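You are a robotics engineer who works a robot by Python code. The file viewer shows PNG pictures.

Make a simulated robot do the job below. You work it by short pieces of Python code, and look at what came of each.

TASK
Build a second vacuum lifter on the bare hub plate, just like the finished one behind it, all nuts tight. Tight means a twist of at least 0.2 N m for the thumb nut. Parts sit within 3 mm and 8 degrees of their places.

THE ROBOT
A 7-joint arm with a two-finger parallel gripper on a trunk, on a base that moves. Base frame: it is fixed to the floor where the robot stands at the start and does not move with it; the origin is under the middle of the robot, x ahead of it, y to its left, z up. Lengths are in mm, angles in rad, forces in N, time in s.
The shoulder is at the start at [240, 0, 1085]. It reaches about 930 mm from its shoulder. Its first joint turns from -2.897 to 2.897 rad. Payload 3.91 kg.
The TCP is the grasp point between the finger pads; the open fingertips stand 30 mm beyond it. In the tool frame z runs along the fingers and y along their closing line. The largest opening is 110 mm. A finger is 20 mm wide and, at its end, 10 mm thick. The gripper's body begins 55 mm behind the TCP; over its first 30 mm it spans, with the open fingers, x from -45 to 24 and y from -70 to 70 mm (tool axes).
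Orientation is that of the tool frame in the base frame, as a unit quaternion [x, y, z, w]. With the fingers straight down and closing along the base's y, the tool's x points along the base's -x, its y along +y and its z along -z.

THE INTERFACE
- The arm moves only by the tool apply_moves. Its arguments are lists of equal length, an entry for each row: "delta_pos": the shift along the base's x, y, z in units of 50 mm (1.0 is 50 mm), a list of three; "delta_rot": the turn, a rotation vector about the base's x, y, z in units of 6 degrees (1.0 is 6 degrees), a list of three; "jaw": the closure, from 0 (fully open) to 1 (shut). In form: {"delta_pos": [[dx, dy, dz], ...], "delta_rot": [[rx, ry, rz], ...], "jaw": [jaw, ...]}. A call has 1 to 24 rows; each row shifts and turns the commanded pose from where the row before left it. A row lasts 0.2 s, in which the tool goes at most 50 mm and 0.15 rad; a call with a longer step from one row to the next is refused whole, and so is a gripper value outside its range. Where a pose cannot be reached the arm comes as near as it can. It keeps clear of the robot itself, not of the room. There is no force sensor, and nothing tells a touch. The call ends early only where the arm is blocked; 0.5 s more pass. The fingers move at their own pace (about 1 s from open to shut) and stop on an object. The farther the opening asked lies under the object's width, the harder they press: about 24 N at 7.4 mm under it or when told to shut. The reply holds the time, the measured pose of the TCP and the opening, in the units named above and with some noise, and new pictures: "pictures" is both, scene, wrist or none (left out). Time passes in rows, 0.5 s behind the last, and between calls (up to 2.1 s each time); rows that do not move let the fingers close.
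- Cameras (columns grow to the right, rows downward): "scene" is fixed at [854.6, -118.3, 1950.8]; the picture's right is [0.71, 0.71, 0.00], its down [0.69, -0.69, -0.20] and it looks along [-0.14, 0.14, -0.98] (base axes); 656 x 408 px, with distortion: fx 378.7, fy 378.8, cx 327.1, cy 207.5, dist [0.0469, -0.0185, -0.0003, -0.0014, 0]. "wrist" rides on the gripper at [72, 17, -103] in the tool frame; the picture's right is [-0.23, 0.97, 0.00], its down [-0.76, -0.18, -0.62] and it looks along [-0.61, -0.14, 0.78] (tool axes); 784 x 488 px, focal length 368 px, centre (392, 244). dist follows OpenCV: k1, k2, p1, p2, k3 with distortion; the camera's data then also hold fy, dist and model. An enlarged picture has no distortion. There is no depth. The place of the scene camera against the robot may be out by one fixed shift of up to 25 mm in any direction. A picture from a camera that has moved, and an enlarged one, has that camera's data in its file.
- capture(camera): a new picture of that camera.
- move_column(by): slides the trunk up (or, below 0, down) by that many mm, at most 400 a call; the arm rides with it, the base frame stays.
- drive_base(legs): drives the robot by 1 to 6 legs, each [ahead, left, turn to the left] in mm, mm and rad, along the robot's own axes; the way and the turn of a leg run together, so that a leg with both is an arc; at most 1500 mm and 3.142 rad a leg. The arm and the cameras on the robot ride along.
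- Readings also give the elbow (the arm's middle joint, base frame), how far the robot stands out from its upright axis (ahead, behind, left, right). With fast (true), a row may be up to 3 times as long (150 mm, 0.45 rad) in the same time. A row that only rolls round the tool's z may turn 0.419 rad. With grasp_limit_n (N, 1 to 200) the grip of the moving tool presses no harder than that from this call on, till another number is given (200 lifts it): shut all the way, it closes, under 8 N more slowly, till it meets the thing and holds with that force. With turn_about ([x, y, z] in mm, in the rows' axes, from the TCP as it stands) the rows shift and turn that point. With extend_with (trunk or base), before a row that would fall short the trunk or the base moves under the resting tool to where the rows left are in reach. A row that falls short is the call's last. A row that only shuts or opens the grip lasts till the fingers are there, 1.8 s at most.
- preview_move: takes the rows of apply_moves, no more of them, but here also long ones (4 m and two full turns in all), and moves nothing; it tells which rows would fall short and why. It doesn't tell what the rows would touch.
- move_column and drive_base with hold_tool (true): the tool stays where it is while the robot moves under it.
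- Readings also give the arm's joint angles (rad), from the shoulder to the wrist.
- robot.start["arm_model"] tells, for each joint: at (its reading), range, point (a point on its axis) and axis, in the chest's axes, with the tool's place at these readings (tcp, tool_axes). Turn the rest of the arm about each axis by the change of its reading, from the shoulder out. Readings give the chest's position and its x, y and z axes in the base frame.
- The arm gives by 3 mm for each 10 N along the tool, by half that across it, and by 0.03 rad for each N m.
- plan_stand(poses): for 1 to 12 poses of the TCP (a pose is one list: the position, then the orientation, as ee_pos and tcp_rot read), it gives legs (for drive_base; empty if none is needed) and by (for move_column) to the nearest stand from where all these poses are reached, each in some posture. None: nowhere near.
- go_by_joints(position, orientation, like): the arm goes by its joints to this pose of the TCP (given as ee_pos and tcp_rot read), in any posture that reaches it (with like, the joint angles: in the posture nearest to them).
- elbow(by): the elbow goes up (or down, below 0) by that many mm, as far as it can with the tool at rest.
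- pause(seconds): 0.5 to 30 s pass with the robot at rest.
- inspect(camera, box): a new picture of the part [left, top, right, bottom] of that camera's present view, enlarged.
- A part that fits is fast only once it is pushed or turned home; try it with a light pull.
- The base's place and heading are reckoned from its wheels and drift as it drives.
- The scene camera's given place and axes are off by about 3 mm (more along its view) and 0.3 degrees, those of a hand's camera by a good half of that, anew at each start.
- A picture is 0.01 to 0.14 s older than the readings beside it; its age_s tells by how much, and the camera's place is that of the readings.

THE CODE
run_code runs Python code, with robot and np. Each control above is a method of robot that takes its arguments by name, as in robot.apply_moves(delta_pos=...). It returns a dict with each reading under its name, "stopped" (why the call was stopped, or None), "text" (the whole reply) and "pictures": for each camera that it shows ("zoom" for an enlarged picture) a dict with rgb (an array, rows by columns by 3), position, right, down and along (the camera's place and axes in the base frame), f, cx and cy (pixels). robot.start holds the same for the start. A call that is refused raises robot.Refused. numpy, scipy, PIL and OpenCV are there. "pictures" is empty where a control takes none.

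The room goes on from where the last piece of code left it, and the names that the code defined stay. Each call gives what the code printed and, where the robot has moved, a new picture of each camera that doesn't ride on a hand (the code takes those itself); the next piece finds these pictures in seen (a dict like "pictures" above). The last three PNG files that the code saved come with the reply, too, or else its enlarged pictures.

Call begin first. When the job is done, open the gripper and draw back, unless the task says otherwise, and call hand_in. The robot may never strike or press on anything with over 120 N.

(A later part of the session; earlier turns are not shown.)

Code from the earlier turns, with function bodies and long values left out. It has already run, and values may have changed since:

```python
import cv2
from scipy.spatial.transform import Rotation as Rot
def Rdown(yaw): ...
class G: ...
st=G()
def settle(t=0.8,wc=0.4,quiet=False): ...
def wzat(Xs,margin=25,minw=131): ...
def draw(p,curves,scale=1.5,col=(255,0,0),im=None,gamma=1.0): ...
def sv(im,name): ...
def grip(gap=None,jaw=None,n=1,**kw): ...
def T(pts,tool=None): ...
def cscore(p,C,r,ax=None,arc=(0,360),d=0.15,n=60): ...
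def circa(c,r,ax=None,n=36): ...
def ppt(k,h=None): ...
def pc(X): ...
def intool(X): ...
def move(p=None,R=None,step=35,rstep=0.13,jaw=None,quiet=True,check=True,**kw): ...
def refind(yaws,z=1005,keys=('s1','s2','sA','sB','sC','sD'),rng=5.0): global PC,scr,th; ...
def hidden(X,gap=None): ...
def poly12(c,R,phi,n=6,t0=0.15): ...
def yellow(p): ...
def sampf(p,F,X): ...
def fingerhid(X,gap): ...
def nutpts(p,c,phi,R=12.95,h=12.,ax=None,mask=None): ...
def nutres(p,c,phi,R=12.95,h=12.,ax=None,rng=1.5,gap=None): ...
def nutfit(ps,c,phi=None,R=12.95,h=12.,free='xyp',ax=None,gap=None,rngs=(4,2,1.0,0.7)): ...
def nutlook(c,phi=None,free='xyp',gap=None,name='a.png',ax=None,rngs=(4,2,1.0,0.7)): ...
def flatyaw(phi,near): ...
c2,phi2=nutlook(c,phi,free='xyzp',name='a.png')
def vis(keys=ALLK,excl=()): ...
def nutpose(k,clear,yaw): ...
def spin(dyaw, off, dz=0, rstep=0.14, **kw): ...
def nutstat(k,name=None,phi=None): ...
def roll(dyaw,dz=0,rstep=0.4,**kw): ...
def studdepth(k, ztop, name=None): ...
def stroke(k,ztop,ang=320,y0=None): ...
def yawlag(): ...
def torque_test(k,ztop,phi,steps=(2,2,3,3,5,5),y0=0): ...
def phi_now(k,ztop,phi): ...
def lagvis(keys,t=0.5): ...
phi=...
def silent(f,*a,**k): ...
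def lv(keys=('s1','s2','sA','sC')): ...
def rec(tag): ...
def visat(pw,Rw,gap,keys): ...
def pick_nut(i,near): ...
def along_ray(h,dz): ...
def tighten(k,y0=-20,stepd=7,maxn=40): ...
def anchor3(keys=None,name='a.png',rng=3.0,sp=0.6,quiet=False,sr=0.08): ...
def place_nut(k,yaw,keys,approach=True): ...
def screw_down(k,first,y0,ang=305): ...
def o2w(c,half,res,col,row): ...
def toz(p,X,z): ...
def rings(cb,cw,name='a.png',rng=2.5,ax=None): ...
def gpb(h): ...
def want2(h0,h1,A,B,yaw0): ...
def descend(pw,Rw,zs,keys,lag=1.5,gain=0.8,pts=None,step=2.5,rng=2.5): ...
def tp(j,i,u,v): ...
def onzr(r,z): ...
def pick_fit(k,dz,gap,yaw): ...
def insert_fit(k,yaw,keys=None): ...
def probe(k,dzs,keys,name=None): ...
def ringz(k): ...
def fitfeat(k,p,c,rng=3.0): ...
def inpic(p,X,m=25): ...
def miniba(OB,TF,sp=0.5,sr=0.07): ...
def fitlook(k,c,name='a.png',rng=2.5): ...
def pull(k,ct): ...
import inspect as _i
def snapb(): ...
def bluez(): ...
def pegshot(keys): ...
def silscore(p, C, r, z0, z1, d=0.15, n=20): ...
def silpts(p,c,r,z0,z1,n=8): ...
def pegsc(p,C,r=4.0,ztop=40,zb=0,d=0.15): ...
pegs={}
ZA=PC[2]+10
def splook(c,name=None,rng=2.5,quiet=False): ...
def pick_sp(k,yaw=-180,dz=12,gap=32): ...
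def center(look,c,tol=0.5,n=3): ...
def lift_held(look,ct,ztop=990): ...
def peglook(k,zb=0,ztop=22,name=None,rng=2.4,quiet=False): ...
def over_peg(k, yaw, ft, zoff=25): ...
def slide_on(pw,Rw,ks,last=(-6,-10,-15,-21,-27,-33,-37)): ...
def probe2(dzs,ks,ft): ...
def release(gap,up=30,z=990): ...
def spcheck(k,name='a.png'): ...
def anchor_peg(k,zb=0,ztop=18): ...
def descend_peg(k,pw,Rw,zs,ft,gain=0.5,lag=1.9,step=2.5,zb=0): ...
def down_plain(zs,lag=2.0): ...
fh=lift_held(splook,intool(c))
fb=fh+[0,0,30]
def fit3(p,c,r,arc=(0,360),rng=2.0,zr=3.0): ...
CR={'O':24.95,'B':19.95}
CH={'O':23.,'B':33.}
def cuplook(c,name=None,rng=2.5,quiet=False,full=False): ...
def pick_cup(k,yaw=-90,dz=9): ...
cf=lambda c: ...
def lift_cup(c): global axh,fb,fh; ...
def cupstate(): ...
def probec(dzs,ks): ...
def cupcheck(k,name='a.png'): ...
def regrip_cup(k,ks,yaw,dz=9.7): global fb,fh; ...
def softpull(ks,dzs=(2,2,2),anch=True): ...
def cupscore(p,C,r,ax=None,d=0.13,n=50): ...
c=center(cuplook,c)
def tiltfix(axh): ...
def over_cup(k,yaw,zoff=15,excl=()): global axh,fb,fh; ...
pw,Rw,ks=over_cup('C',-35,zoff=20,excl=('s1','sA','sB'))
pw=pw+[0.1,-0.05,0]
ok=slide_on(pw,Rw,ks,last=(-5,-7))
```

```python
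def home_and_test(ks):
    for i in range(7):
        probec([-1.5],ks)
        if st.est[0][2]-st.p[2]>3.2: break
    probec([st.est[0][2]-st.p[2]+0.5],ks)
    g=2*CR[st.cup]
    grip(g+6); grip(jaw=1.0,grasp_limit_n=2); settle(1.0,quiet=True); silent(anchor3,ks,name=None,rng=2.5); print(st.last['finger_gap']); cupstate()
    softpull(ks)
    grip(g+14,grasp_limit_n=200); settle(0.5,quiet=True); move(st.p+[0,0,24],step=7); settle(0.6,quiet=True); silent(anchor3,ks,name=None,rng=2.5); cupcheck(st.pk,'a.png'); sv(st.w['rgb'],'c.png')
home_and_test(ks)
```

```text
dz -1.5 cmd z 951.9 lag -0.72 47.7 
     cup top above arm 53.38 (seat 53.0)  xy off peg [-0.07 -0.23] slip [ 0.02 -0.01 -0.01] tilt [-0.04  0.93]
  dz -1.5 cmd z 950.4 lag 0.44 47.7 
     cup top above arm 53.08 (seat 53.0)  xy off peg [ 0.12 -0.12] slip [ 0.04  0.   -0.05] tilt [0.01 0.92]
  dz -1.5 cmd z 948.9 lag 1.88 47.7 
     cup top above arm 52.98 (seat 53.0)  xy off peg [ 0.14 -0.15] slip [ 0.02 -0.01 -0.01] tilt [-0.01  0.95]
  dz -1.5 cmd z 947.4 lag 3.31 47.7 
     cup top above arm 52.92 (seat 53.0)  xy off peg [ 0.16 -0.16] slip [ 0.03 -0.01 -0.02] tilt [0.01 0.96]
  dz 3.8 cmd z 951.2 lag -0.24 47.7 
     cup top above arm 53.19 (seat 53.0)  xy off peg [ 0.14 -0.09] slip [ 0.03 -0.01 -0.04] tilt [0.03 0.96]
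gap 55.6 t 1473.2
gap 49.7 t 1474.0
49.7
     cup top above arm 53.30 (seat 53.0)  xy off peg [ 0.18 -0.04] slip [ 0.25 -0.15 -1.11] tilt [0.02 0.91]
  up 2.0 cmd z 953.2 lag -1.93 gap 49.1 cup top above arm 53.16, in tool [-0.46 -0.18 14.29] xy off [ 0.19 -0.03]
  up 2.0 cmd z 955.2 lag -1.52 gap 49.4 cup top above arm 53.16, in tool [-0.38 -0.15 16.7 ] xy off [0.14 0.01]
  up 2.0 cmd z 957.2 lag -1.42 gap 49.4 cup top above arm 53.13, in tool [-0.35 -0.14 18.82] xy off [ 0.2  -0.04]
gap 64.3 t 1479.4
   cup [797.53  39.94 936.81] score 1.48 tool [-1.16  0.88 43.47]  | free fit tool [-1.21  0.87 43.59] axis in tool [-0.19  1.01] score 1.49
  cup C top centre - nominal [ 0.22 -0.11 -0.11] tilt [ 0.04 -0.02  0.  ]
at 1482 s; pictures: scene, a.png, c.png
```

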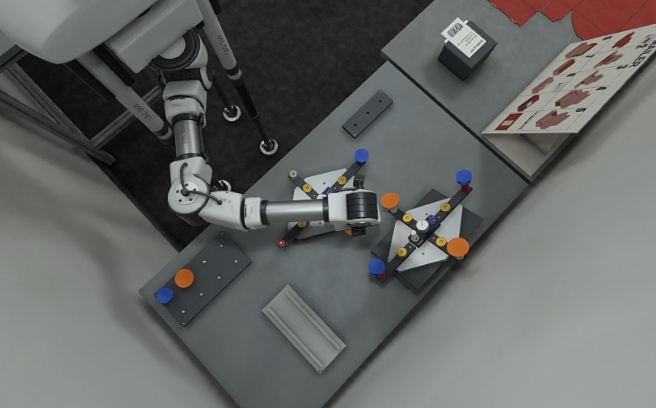

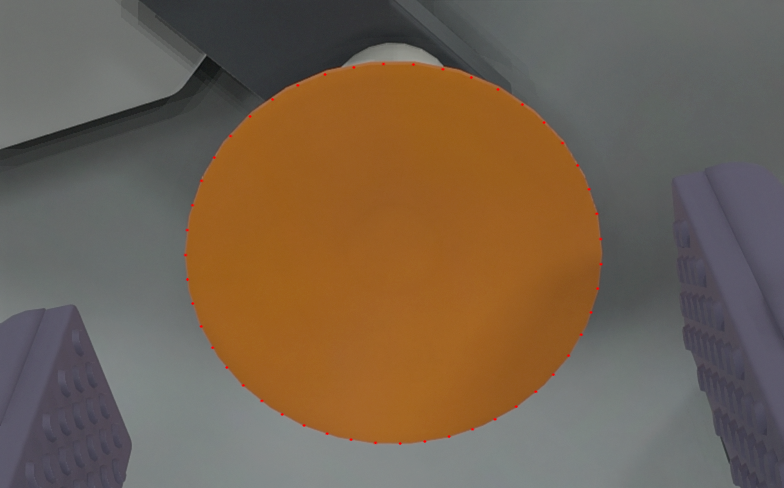

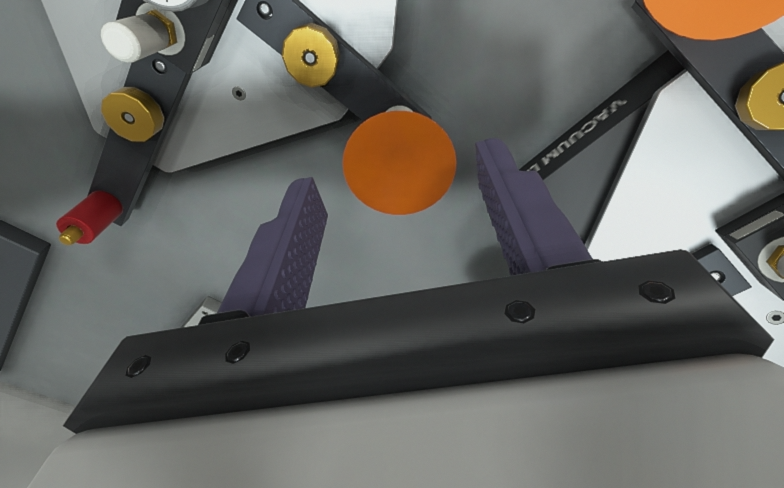

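```python
move([st.p[0],st.p[1],1010],-35,step=15); move([660,-60,1010],-35,step=30); move([620,-200,1010],-90,step=30)
c=pick_cup('O2',dz=14); c=center(cuplook,c,tol=0.35); sv(st.w['rgb'],'c.png'); lift_cup(c)
```

```text
gap 64.3 t 1486.7
settled cmd [ 574.2 -383.   952.2] yaw -90.00 read-cmd [-1.95  1.5  -1.08] [0.17 0.07 0.32] gap 64.3 q [1.731, 1.66, -1.461, 1.747, -1.461, 1.665, -1.55]
   cup [ 573.3  -384.45  897.2 ] score 1.59 tool [-2.45  0.3  54.35]  | free fit tool [-2.39  0.29 54.21] axis in tool [-0.21  0.35] score 1.61
settled cmd [ 574.47 -385.35  933.85] yaw -90.19 read-cmd [-0.02  1.56 -0.24] [0.25 0.22 0.5 ] gap 64.3 q [1.731, 1.637, -1.489, 1.747, -1.487, 1.642, -1.555]
   cup [ 573.72 -384.25  897.2 ] score 1.51 tool [ 0.14 -0.67 36.5 ]  | free fit tool [ 0.26 -0.66 36.23] axis in tool [-0.26  0.34] score 1.57
settled cmd [ 574.03 -385.25  911.35] yaw -90.19 read-cmd [-0.61  0.17 -0.9 ] [0.24 0.17 0.44] gap 64.3 q [1.735, 1.611, -1.524, 1.756, -1.52, 1.613, -1.553]
   cup [ 573.62 -384.85  897.2 ] score 1.52 tool [ 0.29 -0.03 13.61]  | free fit tool [ 0.43  0.   13.34] axis in tool [-0.28  0.19] score 1.62
gap 48.4 t 1495.4
   cup [ 573.22 -384.8   896.97] score 1.50 tool [ 0.22 -0.16 13.61]  | free fit tool [ 0.46 -0.12 13.13] axis in tool [-0.24  0.02] score 1.65
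   cup [ 573.64 -384.32  901.13] score 1.49 tool [ 0.22 -0.15 13.61]  | free fit tool [ 0.45 -0.11 13.16] axis in tool [-0.27  0.05] score 1.65
   cup [ 572.72 -384.85  915.16] score 1.45 tool [ 0.22 -0.14 13.61]  | free fit tool [ 0.41 -0.11 13.22] axis in tool [-0.37  0.12] score 1.59
settled cmd [ 574.03 -385.25 1010.  ] yaw -90.19 read-cmd [-0.48  1.95 -1.33] [0.35 0.18 0.02] gap 48.4 q [1.719, 1.738, -1.386, 1.696, -1.375, 1.733, -1.562]
   cup [ 573.56 -383.81  995.6 ] score 1.37 tool [ 0.25 -0.16 13.61]  | free fit tool [ 0.41 -0.12 13.28] axis in tool [-0.1  -0.03] score 1.40
in hand top [ 0.41 -0.12 13.28] bottom [ 0.37 -0.13 36.28] axis [-0. -0.  1.]
at 1501 s; pictures: scene, c.png, a.png, b.png
```

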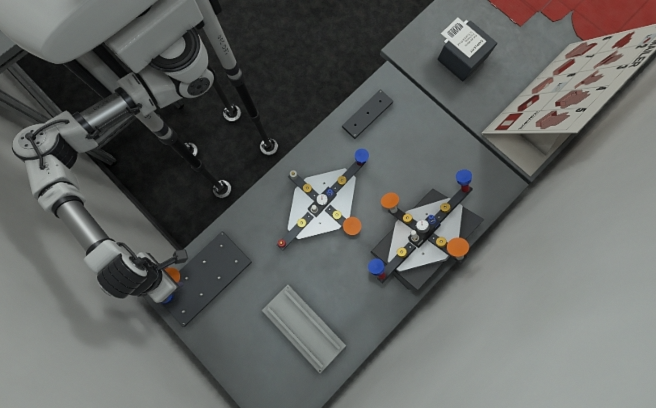

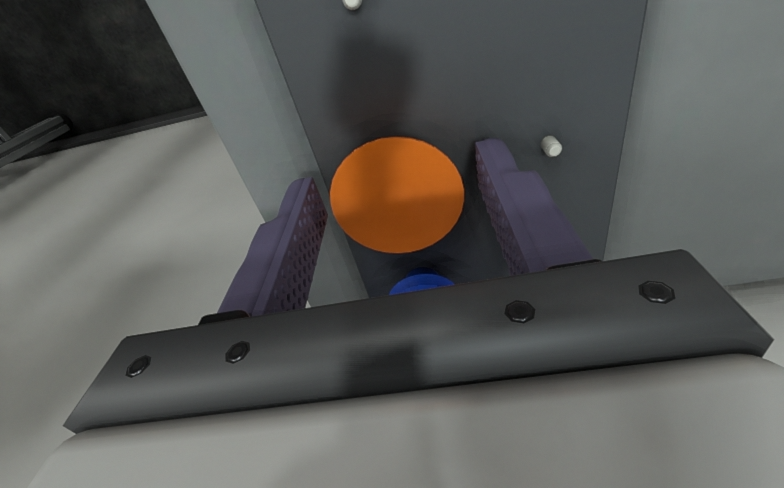

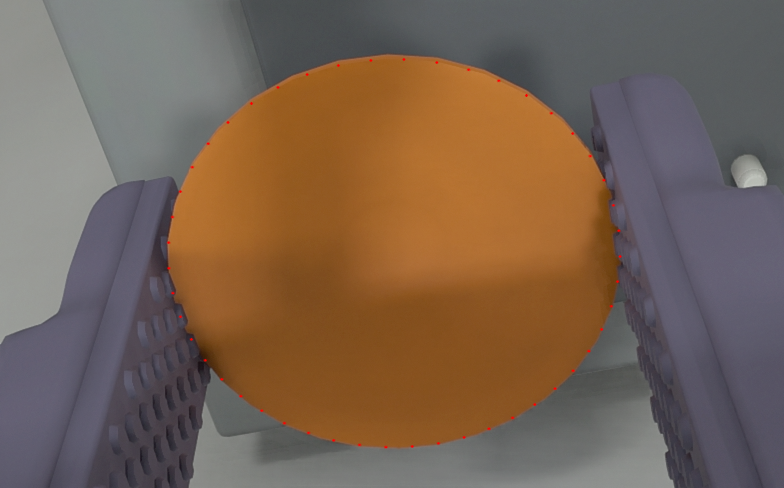

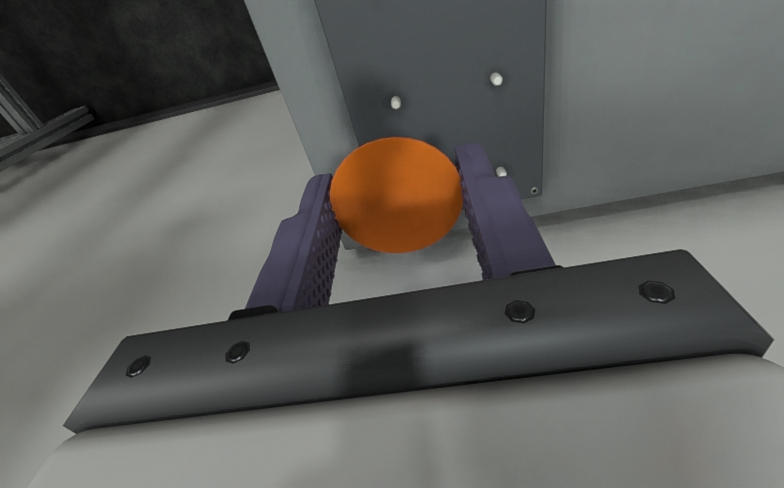

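```python
move([610,-150,1010],-87.4,step=30)
pw,Rw,ks=over_cup('B',-87.4,zoff=18,excl=('s1','s2','sA'))
```

```text
settled cmd [571.52  30.37 977.09] yaw -87.40 read-cmd [-0.18  1.62 -0.93] [-0.06  0.2   0.1 ] gap 48.4 q [1.14, 1.895, -1.391, 2.33, -1.211, 1.475, -0.415]
['sB', 'sC', 'sD']
   sB off [ 1.03 -1.64  0.  ] score 2.10
   sC off [ 1.25 -1.72  0.  ] score 1.85
   sD off [ 1.06 -1.68  0.  ] score 1.70
  anchored [-0.93  1.52 -0.18 -0.01  0.03  0.03] res {'sB': 0.03, 'sC': 0.03, 'sD': 0.05}  true-cmd [-1.04  2.49 -0.74] [-0.05  0.15  0.09]
   cup [570.29  33.26 963.08] score 1.48 tool [ 0.39 -0.15 13.28]  | free fit tool [ 0.33 -0.16 13.4 ] axis in tool [-0.12  0.11] score 1.48
in hand top [ 0.33 -0.16 13.4 ] bottom [ 0.28 -0.12 36.4 ] world tilt [-0.07  0.01  0.  ]
at 1507 s; pictures: scene, b.png, a.png, c.png
```

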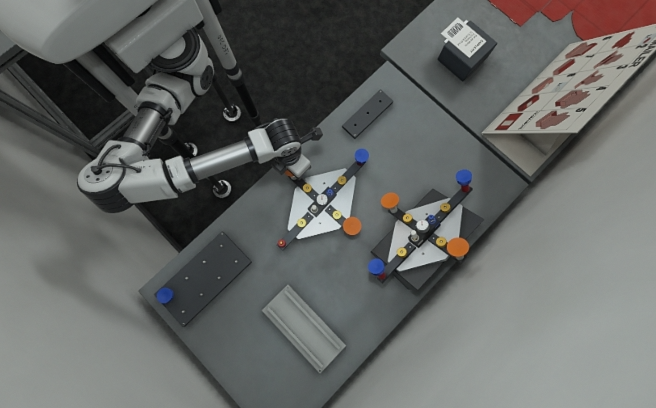

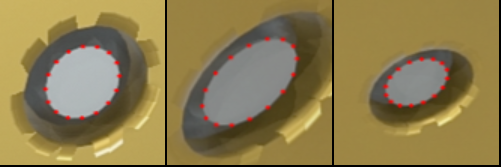

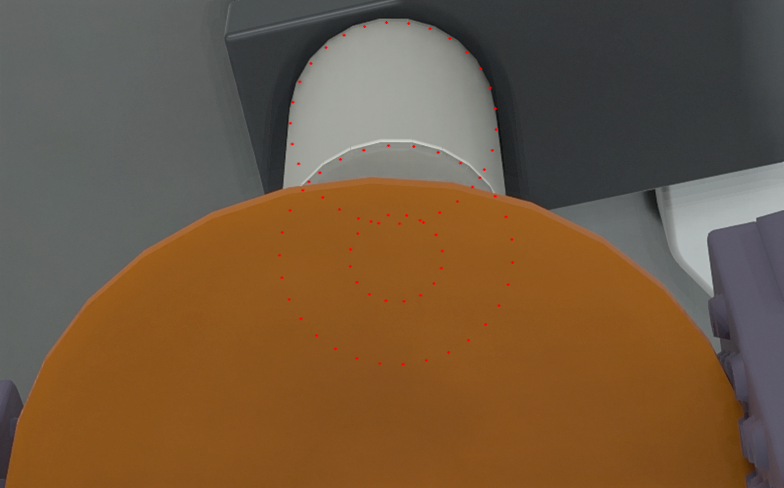

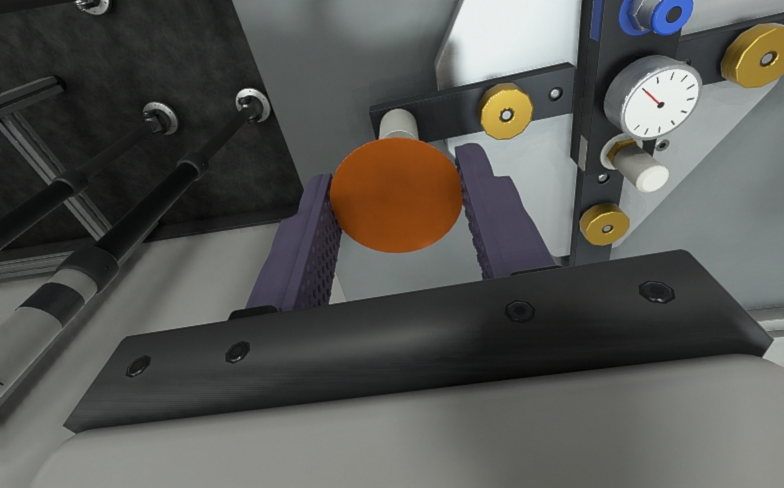

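```python
st.p=st.p+[-0.9,1.8,-0.7]; st.hist=[]; ks=['sB','sD']; pw=pw+[0,0.15,0]
ok=slide_on(pw,Rw,ks,last=(-5,-7)); print(ok); cupstate()
if ok and st.cupc[2]-ZA<30+CH[st.cup]+3.5: home_and_test(ks)
```

```text
z 965.2 err [-0.41 -0.98 -0.54] rot [-0.01  0.03  0.05] true-cmd [-0.76 -0.76 -0.63] 
  z 963.2 err [-0.41 -1.    0.38] rot [-0.02  0.01  0.05] true-cmd [-0.97 -1.26 -0.25] 
  z 961.2 err [ 0.3   0.14 -0.17] rot [-0.02  0.03  0.05] true-cmd [-0.46 -0.62 -0.43] 
  z 959.7 err [0.26 0.09 0.08] rot [-0.03 -0.01  0.05] true-cmd [-0.36 -0.6  -0.35] 
  z 958.2 err [0.21 0.07 0.47] rot [-0.03 -0.04  0.06] true-cmd [-0.27 -0.58  0.11] 
  z 956.2 err [ 0.1   0.09 -0.33] rot [-0.03  0.04  0.05] true-cmd [-0.28 -0.52 -0.21] 
  z 954.2 err [-0.48  0.36  0.35] rot [-0.09 -0.05  0.05] true-cmd [-0.86 -0.25  0.14] 
  z 952.2 err [ 0.04  0.42 -0.26] rot [-0.11  0.04 -0.03] true-cmd [-0.46 -0.1  -0.13] 
True
     cup top above arm 54.86 (seat 53.0)  xy off peg [0.08 0.62] slip [ 0.07  0.04 -0.13] tilt [-0.3  -0.09]
  dz -1.5 cmd z 950.6 lag -0.51 48.4 
     cup top above arm 52.97 (seat 53.0)  xy off peg [-0.04  0.63] slip [ 0.07  0.05 -0.11] tilt [-0.39 -0.12]
  dz -1.5 cmd z 949.1 lag 1.05 48.4 
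     cup top above arm 53.07 (seat 53.0)  xy off peg [-0.16  0.12] slip [ 0.08  0.05 -0.15] tilt [ 0.11 -0.08]
  dz -1.5 cmd z 947.6 lag 2.10 48.4 
     cup top above arm 52.59 (seat 53.0)  xy off peg [-0.06 -0.09] slip [ 0.07  0.06 -0.13] tilt [ 0.11 -0.08]
  dz -1.5 cmd z 946.1 lag 3.20 48.4 
     cup top above arm 52.19 (seat 53.0)  xy off peg [ 0.05 -0.16] slip [ 0.06  0.06 -0.12] tilt [-0.07 -0.07]
  dz 3.7 cmd z 949.8 lag 0.64 48.4 
     cup top above arm 53.37 (seat 53.0)  xy off peg [-0.23  0.38] slip [ 0.08  0.06 -0.16] tilt [-0.1  -0.08]
gap 56.5 t 1524.1
gap 49.8 t 1524.9
49.2
     cup top above arm 53.53 (seat 53.0)  xy off peg [-0.28  0.44] slip [ 0.1   0.06 -0.62] tilt [-0.1   0.01]
  up 2.0 cmd z 951.8 lag -1.04 gap 49.6 cup top above arm 53.00, in tool [-0.01 -0.21 13.92] xy off [-0.09  0.24]
  up 2.0 cmd z 953.8 lag -0.01 gap 49.2 cup top above arm 53.10, in tool [-0.26 -0.13 16.86] xy off [-0.16  0.22]
  up 2.0 cmd z 955.8 lag -0.83 gap 49.6 cup top above arm 52.56, in tool [-0.38 -0.25 18.57] xy off [-0.07  0.03]
gap 63.4 t 1530.5
   cup [571.24  31.01 936.81] score 1.53 tool [-0.6  -0.28 42.9 ]  | free fit tool [-0.65 -0.28 43.03] axis in tool [-0.29  0.03] score 1.53
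  cup B top centre - nominal [-0.15  0.16 -0.12] tilt [0.03 0.05 0.  ]
at 1533 s; pictures: scene, a.png, c.png
```

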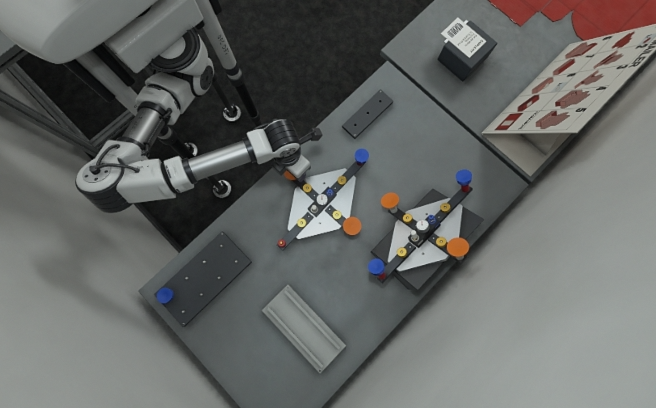

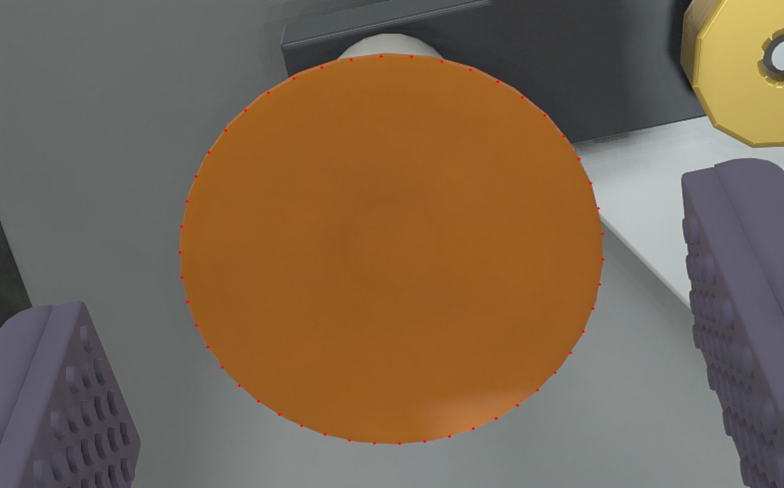

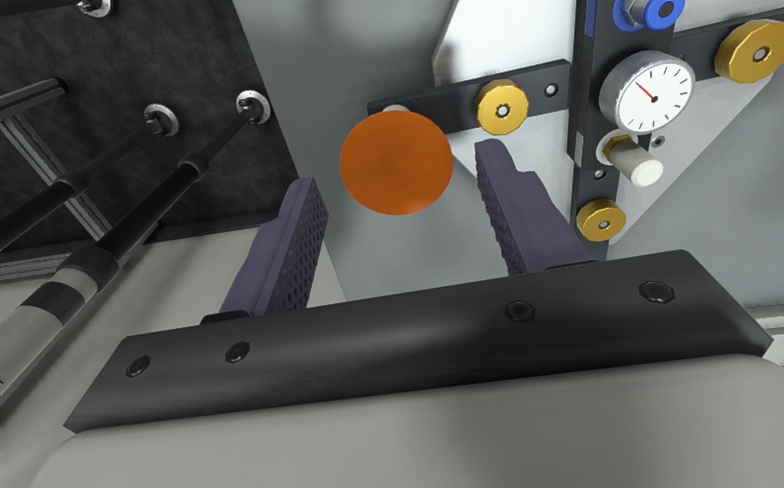

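```python
move([st.p[0],st.p[1],1010],-87.4,step=15); move([610,-200,1010],-90,step=30)
c=pick_cup('B2',dz=9); c=center(cuplook,c,tol=0.4); sv(st.w['rgb'],'c.png'); lift_cup(c)
```

```text
gap 53.6 t 1536.8
settled cmd [ 574.2 -446.8  962.2] yaw -90.00 read-cmd [-1.43 -0.26  0.71] [0.08 0.29 0.24] gap 53.6 q [1.698, 1.67, -1.459, 1.531, -1.477, 1.691, -1.731]
   cup [ 574.01 -447.57  907.2 ] score 1.18 tool [-0.66  0.83 55.42]  | free fit tool [-0.65  0.84 55.41] axis in tool [0.18 0.48] score 1.19
settled cmd [ 574.87 -447.41  942.78] yaw -90.14 read-cmd [-1.82 -0.37 -0.18] [0.44 0.08 0.28] gap 53.6 q [1.7, 1.642, -1.48, 1.534, -1.496, 1.663, -1.735]
   cup [ 573.49 -446.98  907.2 ] score 1.07 tool [ 0.51 -0.36 35.47]  | free fit tool [ 0.21 -0.4  36.15] axis in tool [-0.17  0.  ] score 1.16
settled cmd [ 574.7  -447.02  916.31] yaw -90.14 read-cmd [ 0.22 -0.78 -0.18] [0.42 0.12 0.38] gap 53.6 q [1.703, 1.609, -1.515, 1.545, -1.527, 1.628, -1.73]
   cup [ 573.93 -447.24  907.2 ] score 1.11 tool [ 0.22 -0.91  9.  ]  | free fit tool [-0.16 -0.98  9.71] axis in tool [-0.26  0.02] score 1.23
   cup [ 573.11 -447.14  907.2 ] score 1.22 tool [-0.13 -0.25  9.56] 
gap 38.6 t 1546.9
   cup [ 573.26 -447.11  907.26] score 1.22 tool [-0.1  -0.07  9.56]  | free fit tool [-0.23 -0.09  9.79] axis in tool [-0.31  0.26] score 1.24
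   cup [ 573.37 -447.26  910.59] score 1.22 tool [-0.1  -0.06  9.56]  | free fit tool [-0.21 -0.09  9.77] axis in tool [-0.31  0.28] score 1.25
   cup [ 573.24 -447.5   924.78] score 1.24 tool [-0.09 -0.07  9.56]  | free fit tool [-0.18 -0.09  9.74] axis in tool [-0.18  0.21] score 1.27
settled cmd [ 574.13 -446.84 1010.  ] yaw -90.14 read-cmd [-0.89 -0.53 -0.16] [0.5  0.12 0.25] gap 38.6 q [1.686, 1.733, -1.408, 1.487, -1.414, 1.745, -1.747]
   cup [ 573.57 -447.17 1000.35] score 1.47 tool [-0.05 -0.05  9.56]  | free fit tool [-0.22 -0.09  9.82] axis in tool [-0.21  0.22] score 1.54
in hand top [-0.22 -0.09  9.82] bottom [-0.34  0.03 42.82] axis [-0.  0.  1.]
at 1553 s; pictures: scene, c.png, a.png, b.png
```

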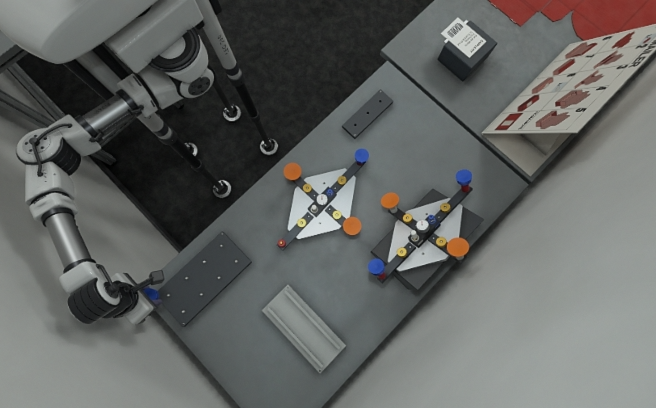

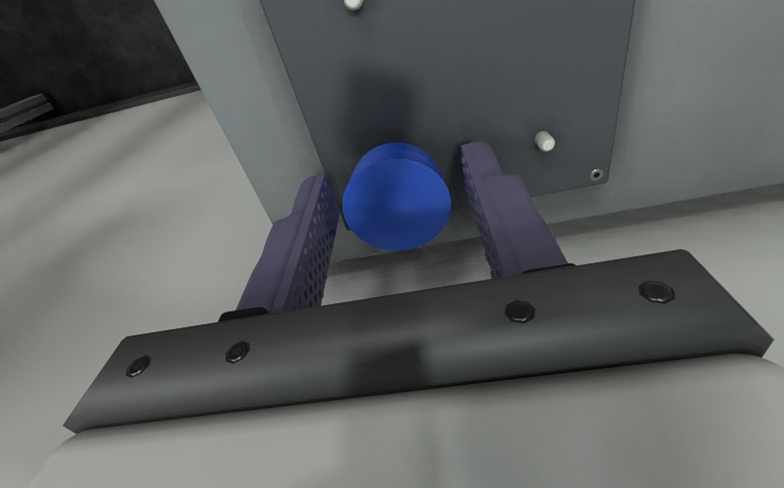

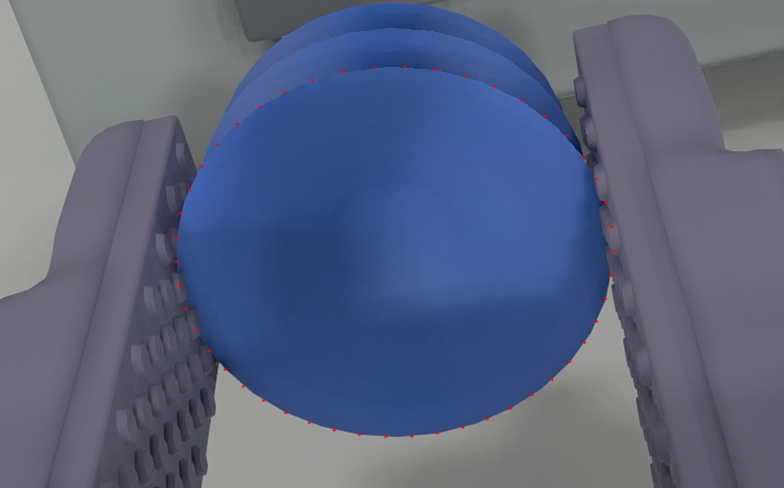

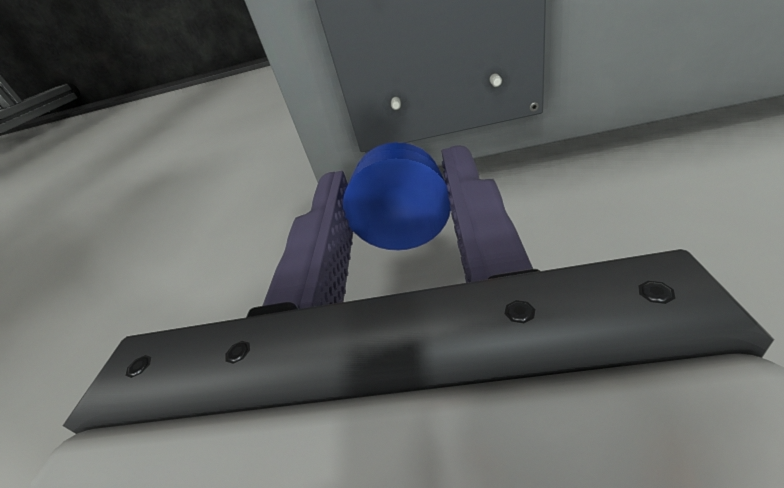

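```python
move([650,-250,1010],-177.4,step=30)
pw,Rw,ks=over_cup('D',-177.4,zoff=15,excl=('s1','sA'))
```

```text
settled cmd [ 692.52 -129.25  980.63] yaw -177.40 read-cmd [-1.03 -0.01  0.9 ] [ 0.25 -0.25  0.12] gap 38.6 q [1.257, 1.878, -1.525, 1.873, -1.262, 1.511, 0.567]
['s2', 'sB', 'sC', 'sD']
   s2 off [ 0.51 -0.12  0.  ] score 1.66
   sB off [ 0.84 -0.07  0.  ] score 1.69
   sC off [ 0.57 -0.41  0.  ] score 2.61
   sD off [0.55 0.08 0.  ] score 1.91
  anchored [-0.31 -0.35  0.46  0.04 -0.04  0.08] res {'s2': 0.0, 'sB': 0.02, 'sC': 0.04, 'sD': 0.03}  true-cmd [-0.93 -0.36  1.  ] [ 0.19 -0.2   0.15]
   cup [ 691.46 -129.45  971.81] score 1.66 tool [-0.19 -0.1   9.82]  | free fit tool [-0.2  -0.09  9.82] axis in tool [-0.27  0.19] score 1.67
in hand top [-0.2  -0.09  9.82] bottom [-0.35  0.02 42.82] world tilt [ 0.21 -0.13  0.  ]
at 1559 s; pictures: scene, b.png, a.png, c.png
```

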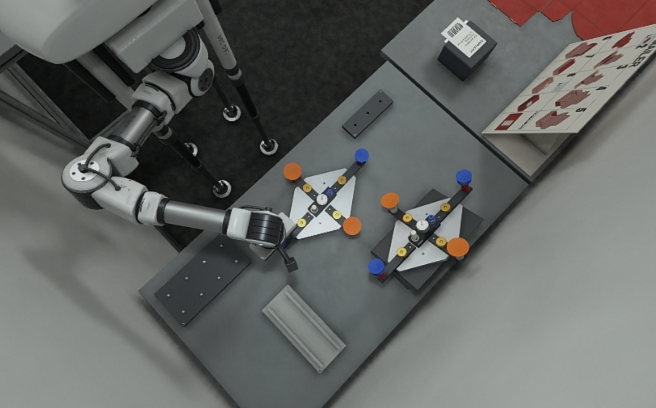

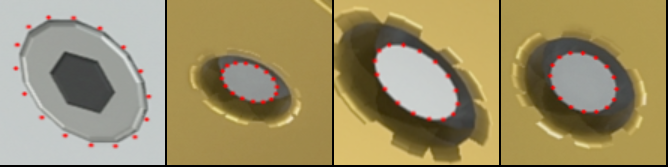

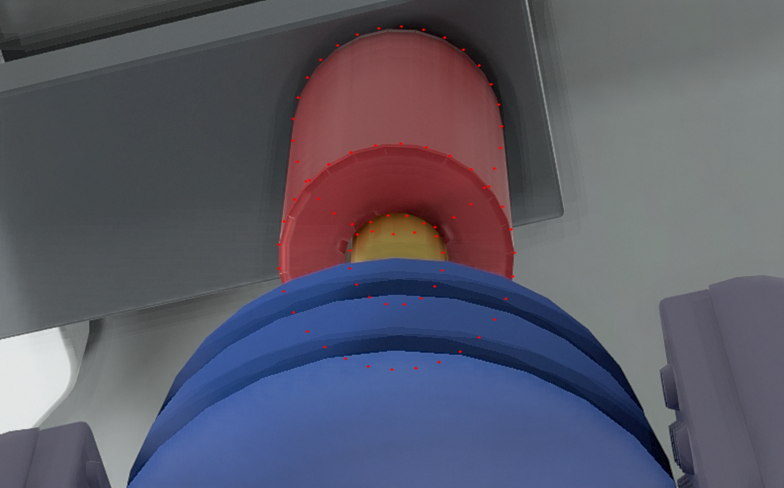

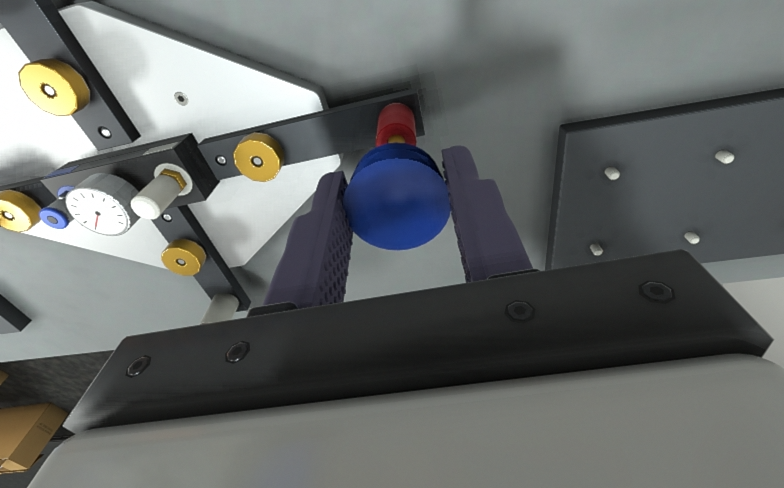

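```python
ks=['s2','sB','sD']
ok=slide_on(pw,Rw,ks,last=(-5,-7)); print(ok); cupstate()
if ok and st.cupc[2]-ZA<30+CH[st.cup]+3.5: home_and_test(ks)
```

```text
z 971.6 err [-0.1   0.42 -0.57] rot [-0.11  0.15  0.11] true-cmd [-1.46 -0.05  0.48] 
  z 969.6 err [-0.08  0.5   0.33] rot [-0.12  0.18  0.11] true-cmd [-1.49  0.24  0.8 ] 
  z 967.6 err [ 0.56 -0.22  0.12] rot [-0.09  0.16  0.11] true-cmd [-0.89 -0.23  0.93] 
  z 966.1 err [-0.79 -0.22 -0.39] rot [-0.11  0.18  0.11] true-cmd [-1.95 -0.34  0.53] 
  z 964.6 err [-0.66 -0.18  0.28] rot [-0.11  0.13  0.12] true-cmd [-2.23 -0.41  0.81] 
  z 962.6 err [-0.34 -0.16 -0.3 ] rot [-0.12  0.15  0.12] true-cmd [-2.23 -0.47  0.51] 
  z 960.6 err [-0.3  -0.14  0.22] rot [-0.13  0.18  0.12] true-cmd [-2.27 -0.5   0.73] 
  z 958.6 err [ 0.04 -0.43 -0.55] rot [-0.1   0.18  0.11] true-cmd [-2.01 -0.82  0.18] 
True
     cup top above arm 64.48 (seat 63.0)  xy off peg [ 0.02 -0.46] slip [ 0.01  0.01 -0.03] tilt [0.13 0.19]
  dz -1.5 cmd z 956.4 lag 0.61 38.6 
     cup top above arm 63.41 (seat 63.0)  xy off peg [-0.   -0.44] slip [ 0.01  0.01 -0.03] tilt [0.13 0.19]
  dz -1.5 cmd z 954.9 lag 1.98 38.6 
     cup top above arm 63.22 (seat 63.0)  xy off peg [ 0.01 -0.14] slip [-0.03 -0.    0.03] tilt [-0.03  0.22]
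  dz -1.5 cmd z 953.4 lag 3.43 38.6 
     cup top above arm 63.16 (seat 63.0)  xy off peg [ 0.06 -0.13] slip [-0.03 -0.01  0.04] tilt [-0.1  0.2]
  dz 3.9 cmd z 957.3 lag -0.41 38.6 
     cup top above arm 63.26 (seat 63.0)  xy off peg [ 0.05 -0.14] slip [-0.03  0.    0.03] tilt [-0.06  0.21]
gap 46.5 t 1574.8
gap 39.2 t 1576.4
39.3
     cup top above arm 63.27 (seat 63.0)  xy off peg [ 0.05 -0.16] slip [-0.07 -0.    0.19] tilt [-0.08  0.18]
  up 2.0 cmd z 959.3 lag -1.28 gap 39.1 cup top above arm 63.39, in tool [-0.26 -0.08 10.84] xy off [ 0.12 -0.2 ]
  up 2.0 cmd z 961.3 lag -0.45 gap 39.5 cup top above arm 63.41, in tool [-0.38 -0.22 13.65] xy off [ 0.03 -0.26]
  up 2.0 cmd z 963.3 lag -0.53 gap 39.3 cup top above arm 63.33, in tool [-0.74 -0.14 15.65] xy off [ 0.03 -0.24]
gap 53.4 t 1581.9
   cup [ 692.23 -129.31  946.81] score 1.56 tool [-0.95  0.15 40.7 ]  | free fit tool [-0.84  0.16 40.47] axis in tool [0.01 0.19] score 1.57
  cup D top centre - nominal [ 0.01 -0.19  0.23] tilt [-0.04 -0.04  0.  ]
at 1584 s; pictures: scene, a.png, c.png
```

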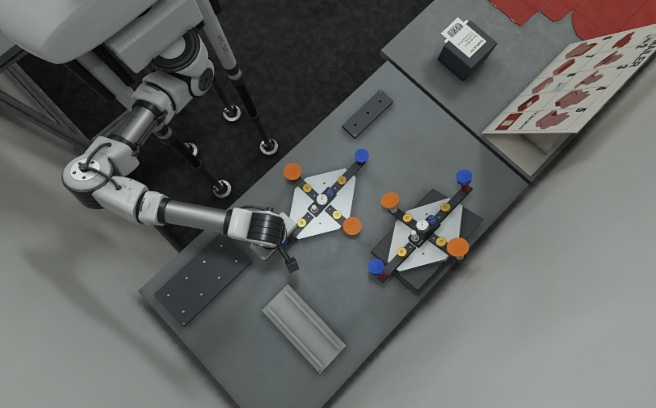

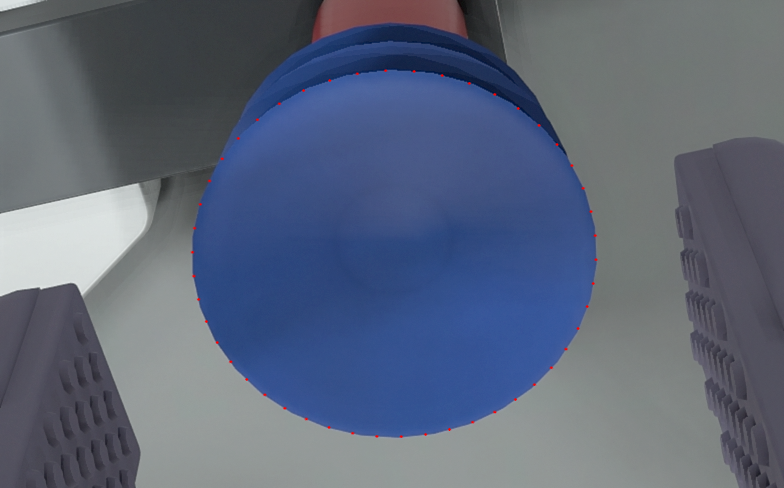

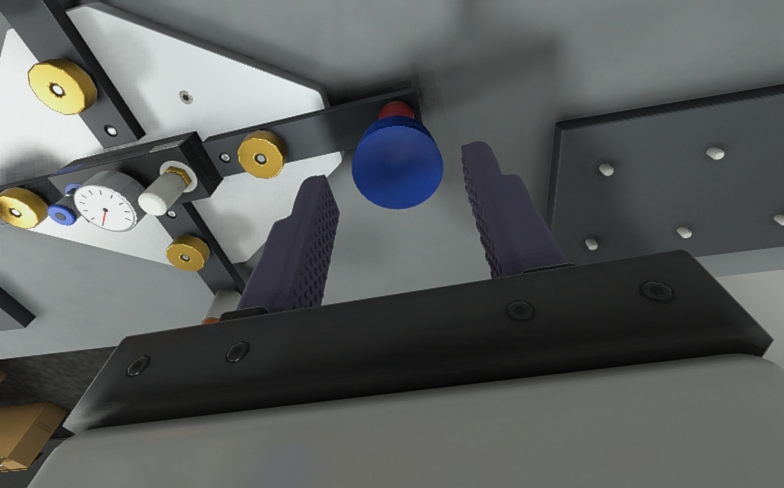

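```python
move([st.p[0],st.p[1],1030],-177.4,step=15); move([620,-200,1040],-90,step=30); settle()
p=robot.inspect(camera='scene',box=[265,135,495,295])['pictures']['zoom']; sv(cv2.resize(p['rgb'],None,fx=1.6,fy=1.6,interpolation=cv2.INTER_CUBIC),'a.png')
p=robot.inspect(camera='scene',box=[270,140,380,255])['pictures']['zoom']; sv(cv2.resize(p['rgb'],None,fx=1.6,fy=1.6,interpolation=cv2.INTER_CUBIC),'b.png')
p=robot.inspect(camera='scene',box=[362,165,482,285])['pictures']['zoom']; sv(cv2.resize(p['rgb'],None,fx=1.6,fy=1.6,interpolation=cv2.INTER_CUBIC),'c.png')
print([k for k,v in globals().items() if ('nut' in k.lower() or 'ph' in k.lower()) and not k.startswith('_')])
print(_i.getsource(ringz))
```

```text
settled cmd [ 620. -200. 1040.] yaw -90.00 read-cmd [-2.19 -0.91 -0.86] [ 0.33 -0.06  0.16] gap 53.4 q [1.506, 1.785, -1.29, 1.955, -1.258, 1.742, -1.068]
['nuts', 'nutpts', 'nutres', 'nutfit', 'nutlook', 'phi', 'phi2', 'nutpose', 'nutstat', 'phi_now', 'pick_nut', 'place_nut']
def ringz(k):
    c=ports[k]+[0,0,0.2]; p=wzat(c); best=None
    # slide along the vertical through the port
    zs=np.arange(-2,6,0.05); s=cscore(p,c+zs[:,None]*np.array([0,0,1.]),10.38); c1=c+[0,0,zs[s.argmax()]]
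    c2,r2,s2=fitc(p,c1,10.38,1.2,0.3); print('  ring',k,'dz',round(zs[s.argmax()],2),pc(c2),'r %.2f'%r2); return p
at 1589 s; pictures: scene, a.png, b.png, c.png
```

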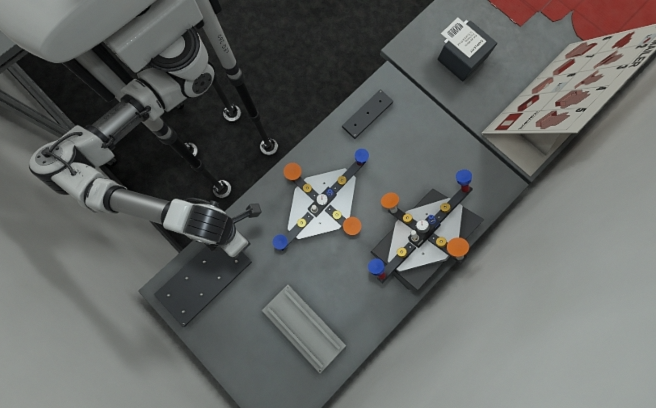

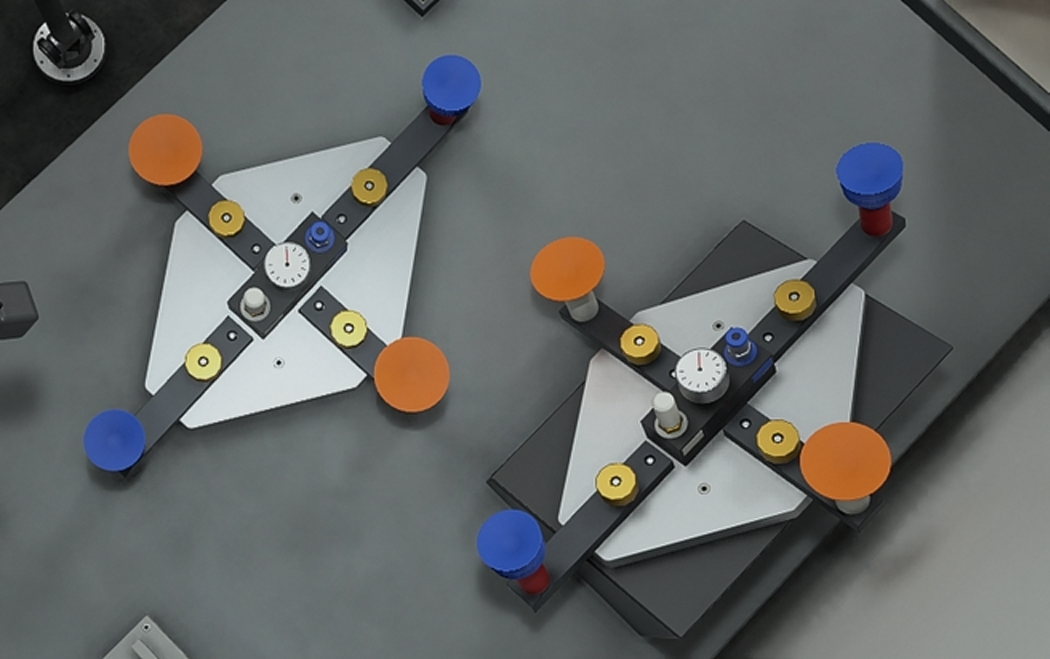

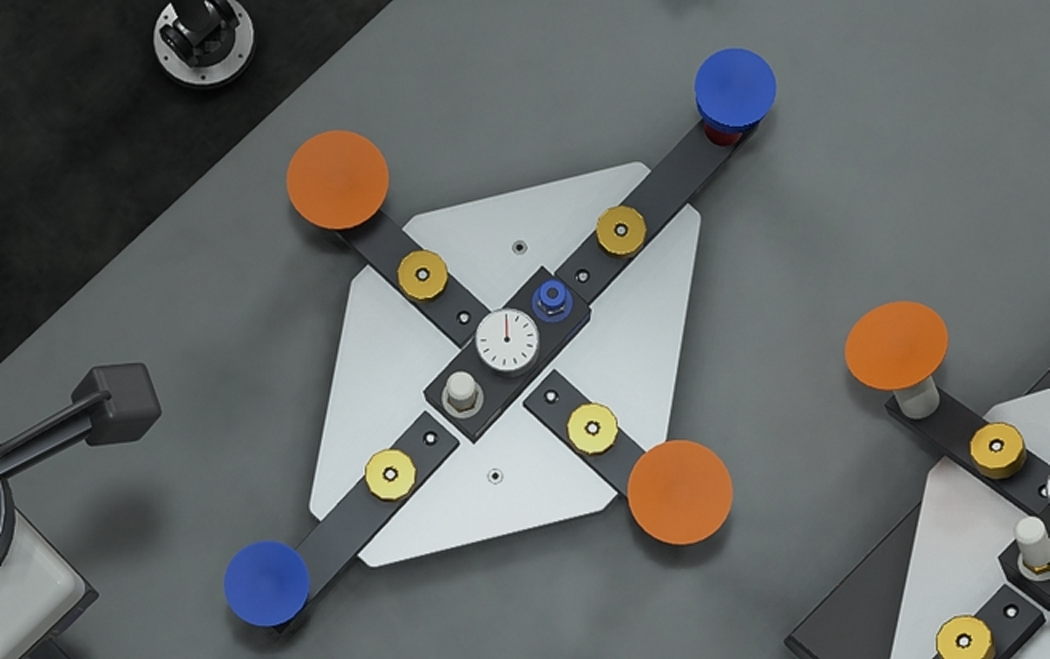

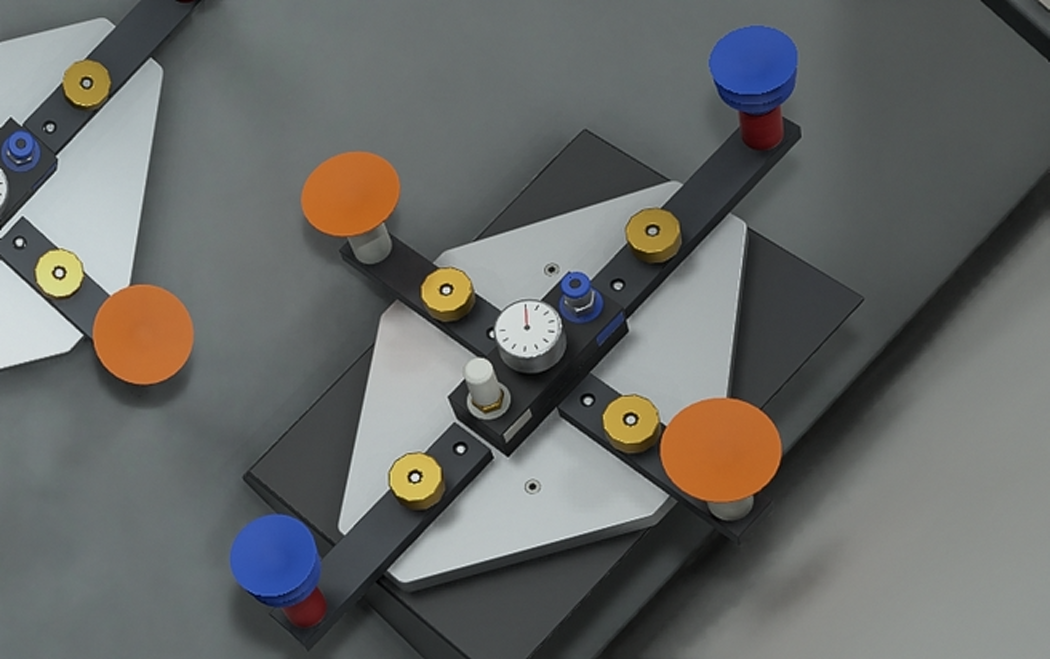

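```python
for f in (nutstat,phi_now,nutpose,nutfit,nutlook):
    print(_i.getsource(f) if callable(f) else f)
print(phi,phi2)
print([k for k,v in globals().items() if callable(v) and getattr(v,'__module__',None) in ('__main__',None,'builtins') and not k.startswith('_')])
print({k:pc(ppt(k)) for k in ('sA','sB','sC','sD')})
```

```text
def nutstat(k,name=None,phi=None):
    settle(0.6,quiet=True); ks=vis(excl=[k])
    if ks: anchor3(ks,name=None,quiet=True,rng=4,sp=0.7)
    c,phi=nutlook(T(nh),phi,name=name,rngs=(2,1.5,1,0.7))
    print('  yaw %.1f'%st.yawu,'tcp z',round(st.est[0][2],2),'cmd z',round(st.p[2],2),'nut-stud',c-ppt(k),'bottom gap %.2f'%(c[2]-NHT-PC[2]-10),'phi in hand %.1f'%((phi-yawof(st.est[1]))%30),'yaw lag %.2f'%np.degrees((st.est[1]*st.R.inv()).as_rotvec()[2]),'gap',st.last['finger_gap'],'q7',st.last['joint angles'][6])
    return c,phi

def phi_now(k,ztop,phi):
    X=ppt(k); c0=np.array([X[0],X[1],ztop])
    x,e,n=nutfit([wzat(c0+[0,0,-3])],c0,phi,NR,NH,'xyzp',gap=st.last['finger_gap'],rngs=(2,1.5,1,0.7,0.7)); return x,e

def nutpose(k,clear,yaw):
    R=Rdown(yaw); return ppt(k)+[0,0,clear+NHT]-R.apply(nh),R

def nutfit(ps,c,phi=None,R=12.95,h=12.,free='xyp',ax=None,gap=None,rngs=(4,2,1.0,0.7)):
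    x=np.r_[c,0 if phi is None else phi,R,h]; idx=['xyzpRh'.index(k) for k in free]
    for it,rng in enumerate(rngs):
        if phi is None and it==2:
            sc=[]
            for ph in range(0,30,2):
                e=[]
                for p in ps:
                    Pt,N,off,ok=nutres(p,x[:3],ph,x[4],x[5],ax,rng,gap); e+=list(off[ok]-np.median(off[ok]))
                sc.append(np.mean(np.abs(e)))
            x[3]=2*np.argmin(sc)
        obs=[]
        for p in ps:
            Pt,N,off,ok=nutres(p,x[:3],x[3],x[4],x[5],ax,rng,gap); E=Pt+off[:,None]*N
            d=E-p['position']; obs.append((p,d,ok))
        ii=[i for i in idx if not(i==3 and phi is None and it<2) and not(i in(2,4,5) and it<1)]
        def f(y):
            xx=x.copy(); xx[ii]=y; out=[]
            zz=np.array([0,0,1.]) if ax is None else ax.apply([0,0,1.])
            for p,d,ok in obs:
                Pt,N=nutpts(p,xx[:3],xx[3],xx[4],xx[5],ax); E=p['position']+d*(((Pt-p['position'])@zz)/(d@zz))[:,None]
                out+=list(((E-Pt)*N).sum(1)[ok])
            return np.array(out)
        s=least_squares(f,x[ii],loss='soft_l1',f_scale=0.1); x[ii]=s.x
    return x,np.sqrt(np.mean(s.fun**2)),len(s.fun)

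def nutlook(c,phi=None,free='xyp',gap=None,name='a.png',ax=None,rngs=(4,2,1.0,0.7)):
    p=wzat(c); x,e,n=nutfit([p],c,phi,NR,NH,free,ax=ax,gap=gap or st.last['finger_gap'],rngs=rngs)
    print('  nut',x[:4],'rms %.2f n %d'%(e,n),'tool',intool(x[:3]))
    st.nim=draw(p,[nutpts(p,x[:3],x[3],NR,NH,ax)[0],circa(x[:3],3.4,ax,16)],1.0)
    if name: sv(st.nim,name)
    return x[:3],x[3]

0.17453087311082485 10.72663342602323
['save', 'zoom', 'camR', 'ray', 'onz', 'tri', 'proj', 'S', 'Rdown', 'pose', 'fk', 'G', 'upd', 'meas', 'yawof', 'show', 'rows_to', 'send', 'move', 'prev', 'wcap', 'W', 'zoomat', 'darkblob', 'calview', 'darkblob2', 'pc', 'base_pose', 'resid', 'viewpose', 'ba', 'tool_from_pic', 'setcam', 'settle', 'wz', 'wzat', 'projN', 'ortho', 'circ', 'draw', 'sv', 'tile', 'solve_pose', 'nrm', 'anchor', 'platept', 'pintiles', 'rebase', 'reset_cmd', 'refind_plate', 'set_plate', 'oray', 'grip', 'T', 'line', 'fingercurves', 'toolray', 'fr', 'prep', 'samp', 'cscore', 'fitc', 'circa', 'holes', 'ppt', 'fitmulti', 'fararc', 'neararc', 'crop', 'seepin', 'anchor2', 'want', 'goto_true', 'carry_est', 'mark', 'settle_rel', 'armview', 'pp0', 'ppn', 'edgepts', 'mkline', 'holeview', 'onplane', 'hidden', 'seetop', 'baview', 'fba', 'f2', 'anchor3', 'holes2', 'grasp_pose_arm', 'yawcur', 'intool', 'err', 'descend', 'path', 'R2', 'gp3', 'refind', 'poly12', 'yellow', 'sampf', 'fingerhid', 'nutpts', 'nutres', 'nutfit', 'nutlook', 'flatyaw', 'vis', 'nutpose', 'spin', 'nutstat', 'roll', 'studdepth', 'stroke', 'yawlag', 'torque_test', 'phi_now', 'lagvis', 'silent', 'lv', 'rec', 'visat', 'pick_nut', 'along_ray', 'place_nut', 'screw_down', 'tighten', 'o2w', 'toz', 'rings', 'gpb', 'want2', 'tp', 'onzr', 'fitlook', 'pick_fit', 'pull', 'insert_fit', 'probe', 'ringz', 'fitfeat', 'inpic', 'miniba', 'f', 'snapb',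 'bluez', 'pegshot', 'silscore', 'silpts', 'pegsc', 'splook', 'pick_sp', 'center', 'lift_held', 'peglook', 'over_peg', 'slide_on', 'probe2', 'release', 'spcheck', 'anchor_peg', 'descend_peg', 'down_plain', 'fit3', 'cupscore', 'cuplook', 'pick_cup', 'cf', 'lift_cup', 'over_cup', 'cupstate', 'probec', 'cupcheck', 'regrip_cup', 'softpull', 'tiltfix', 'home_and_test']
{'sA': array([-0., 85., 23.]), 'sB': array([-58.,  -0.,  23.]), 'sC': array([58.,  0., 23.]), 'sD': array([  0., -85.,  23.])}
at 1589 s; pictures: none, as the robot has not moved
```

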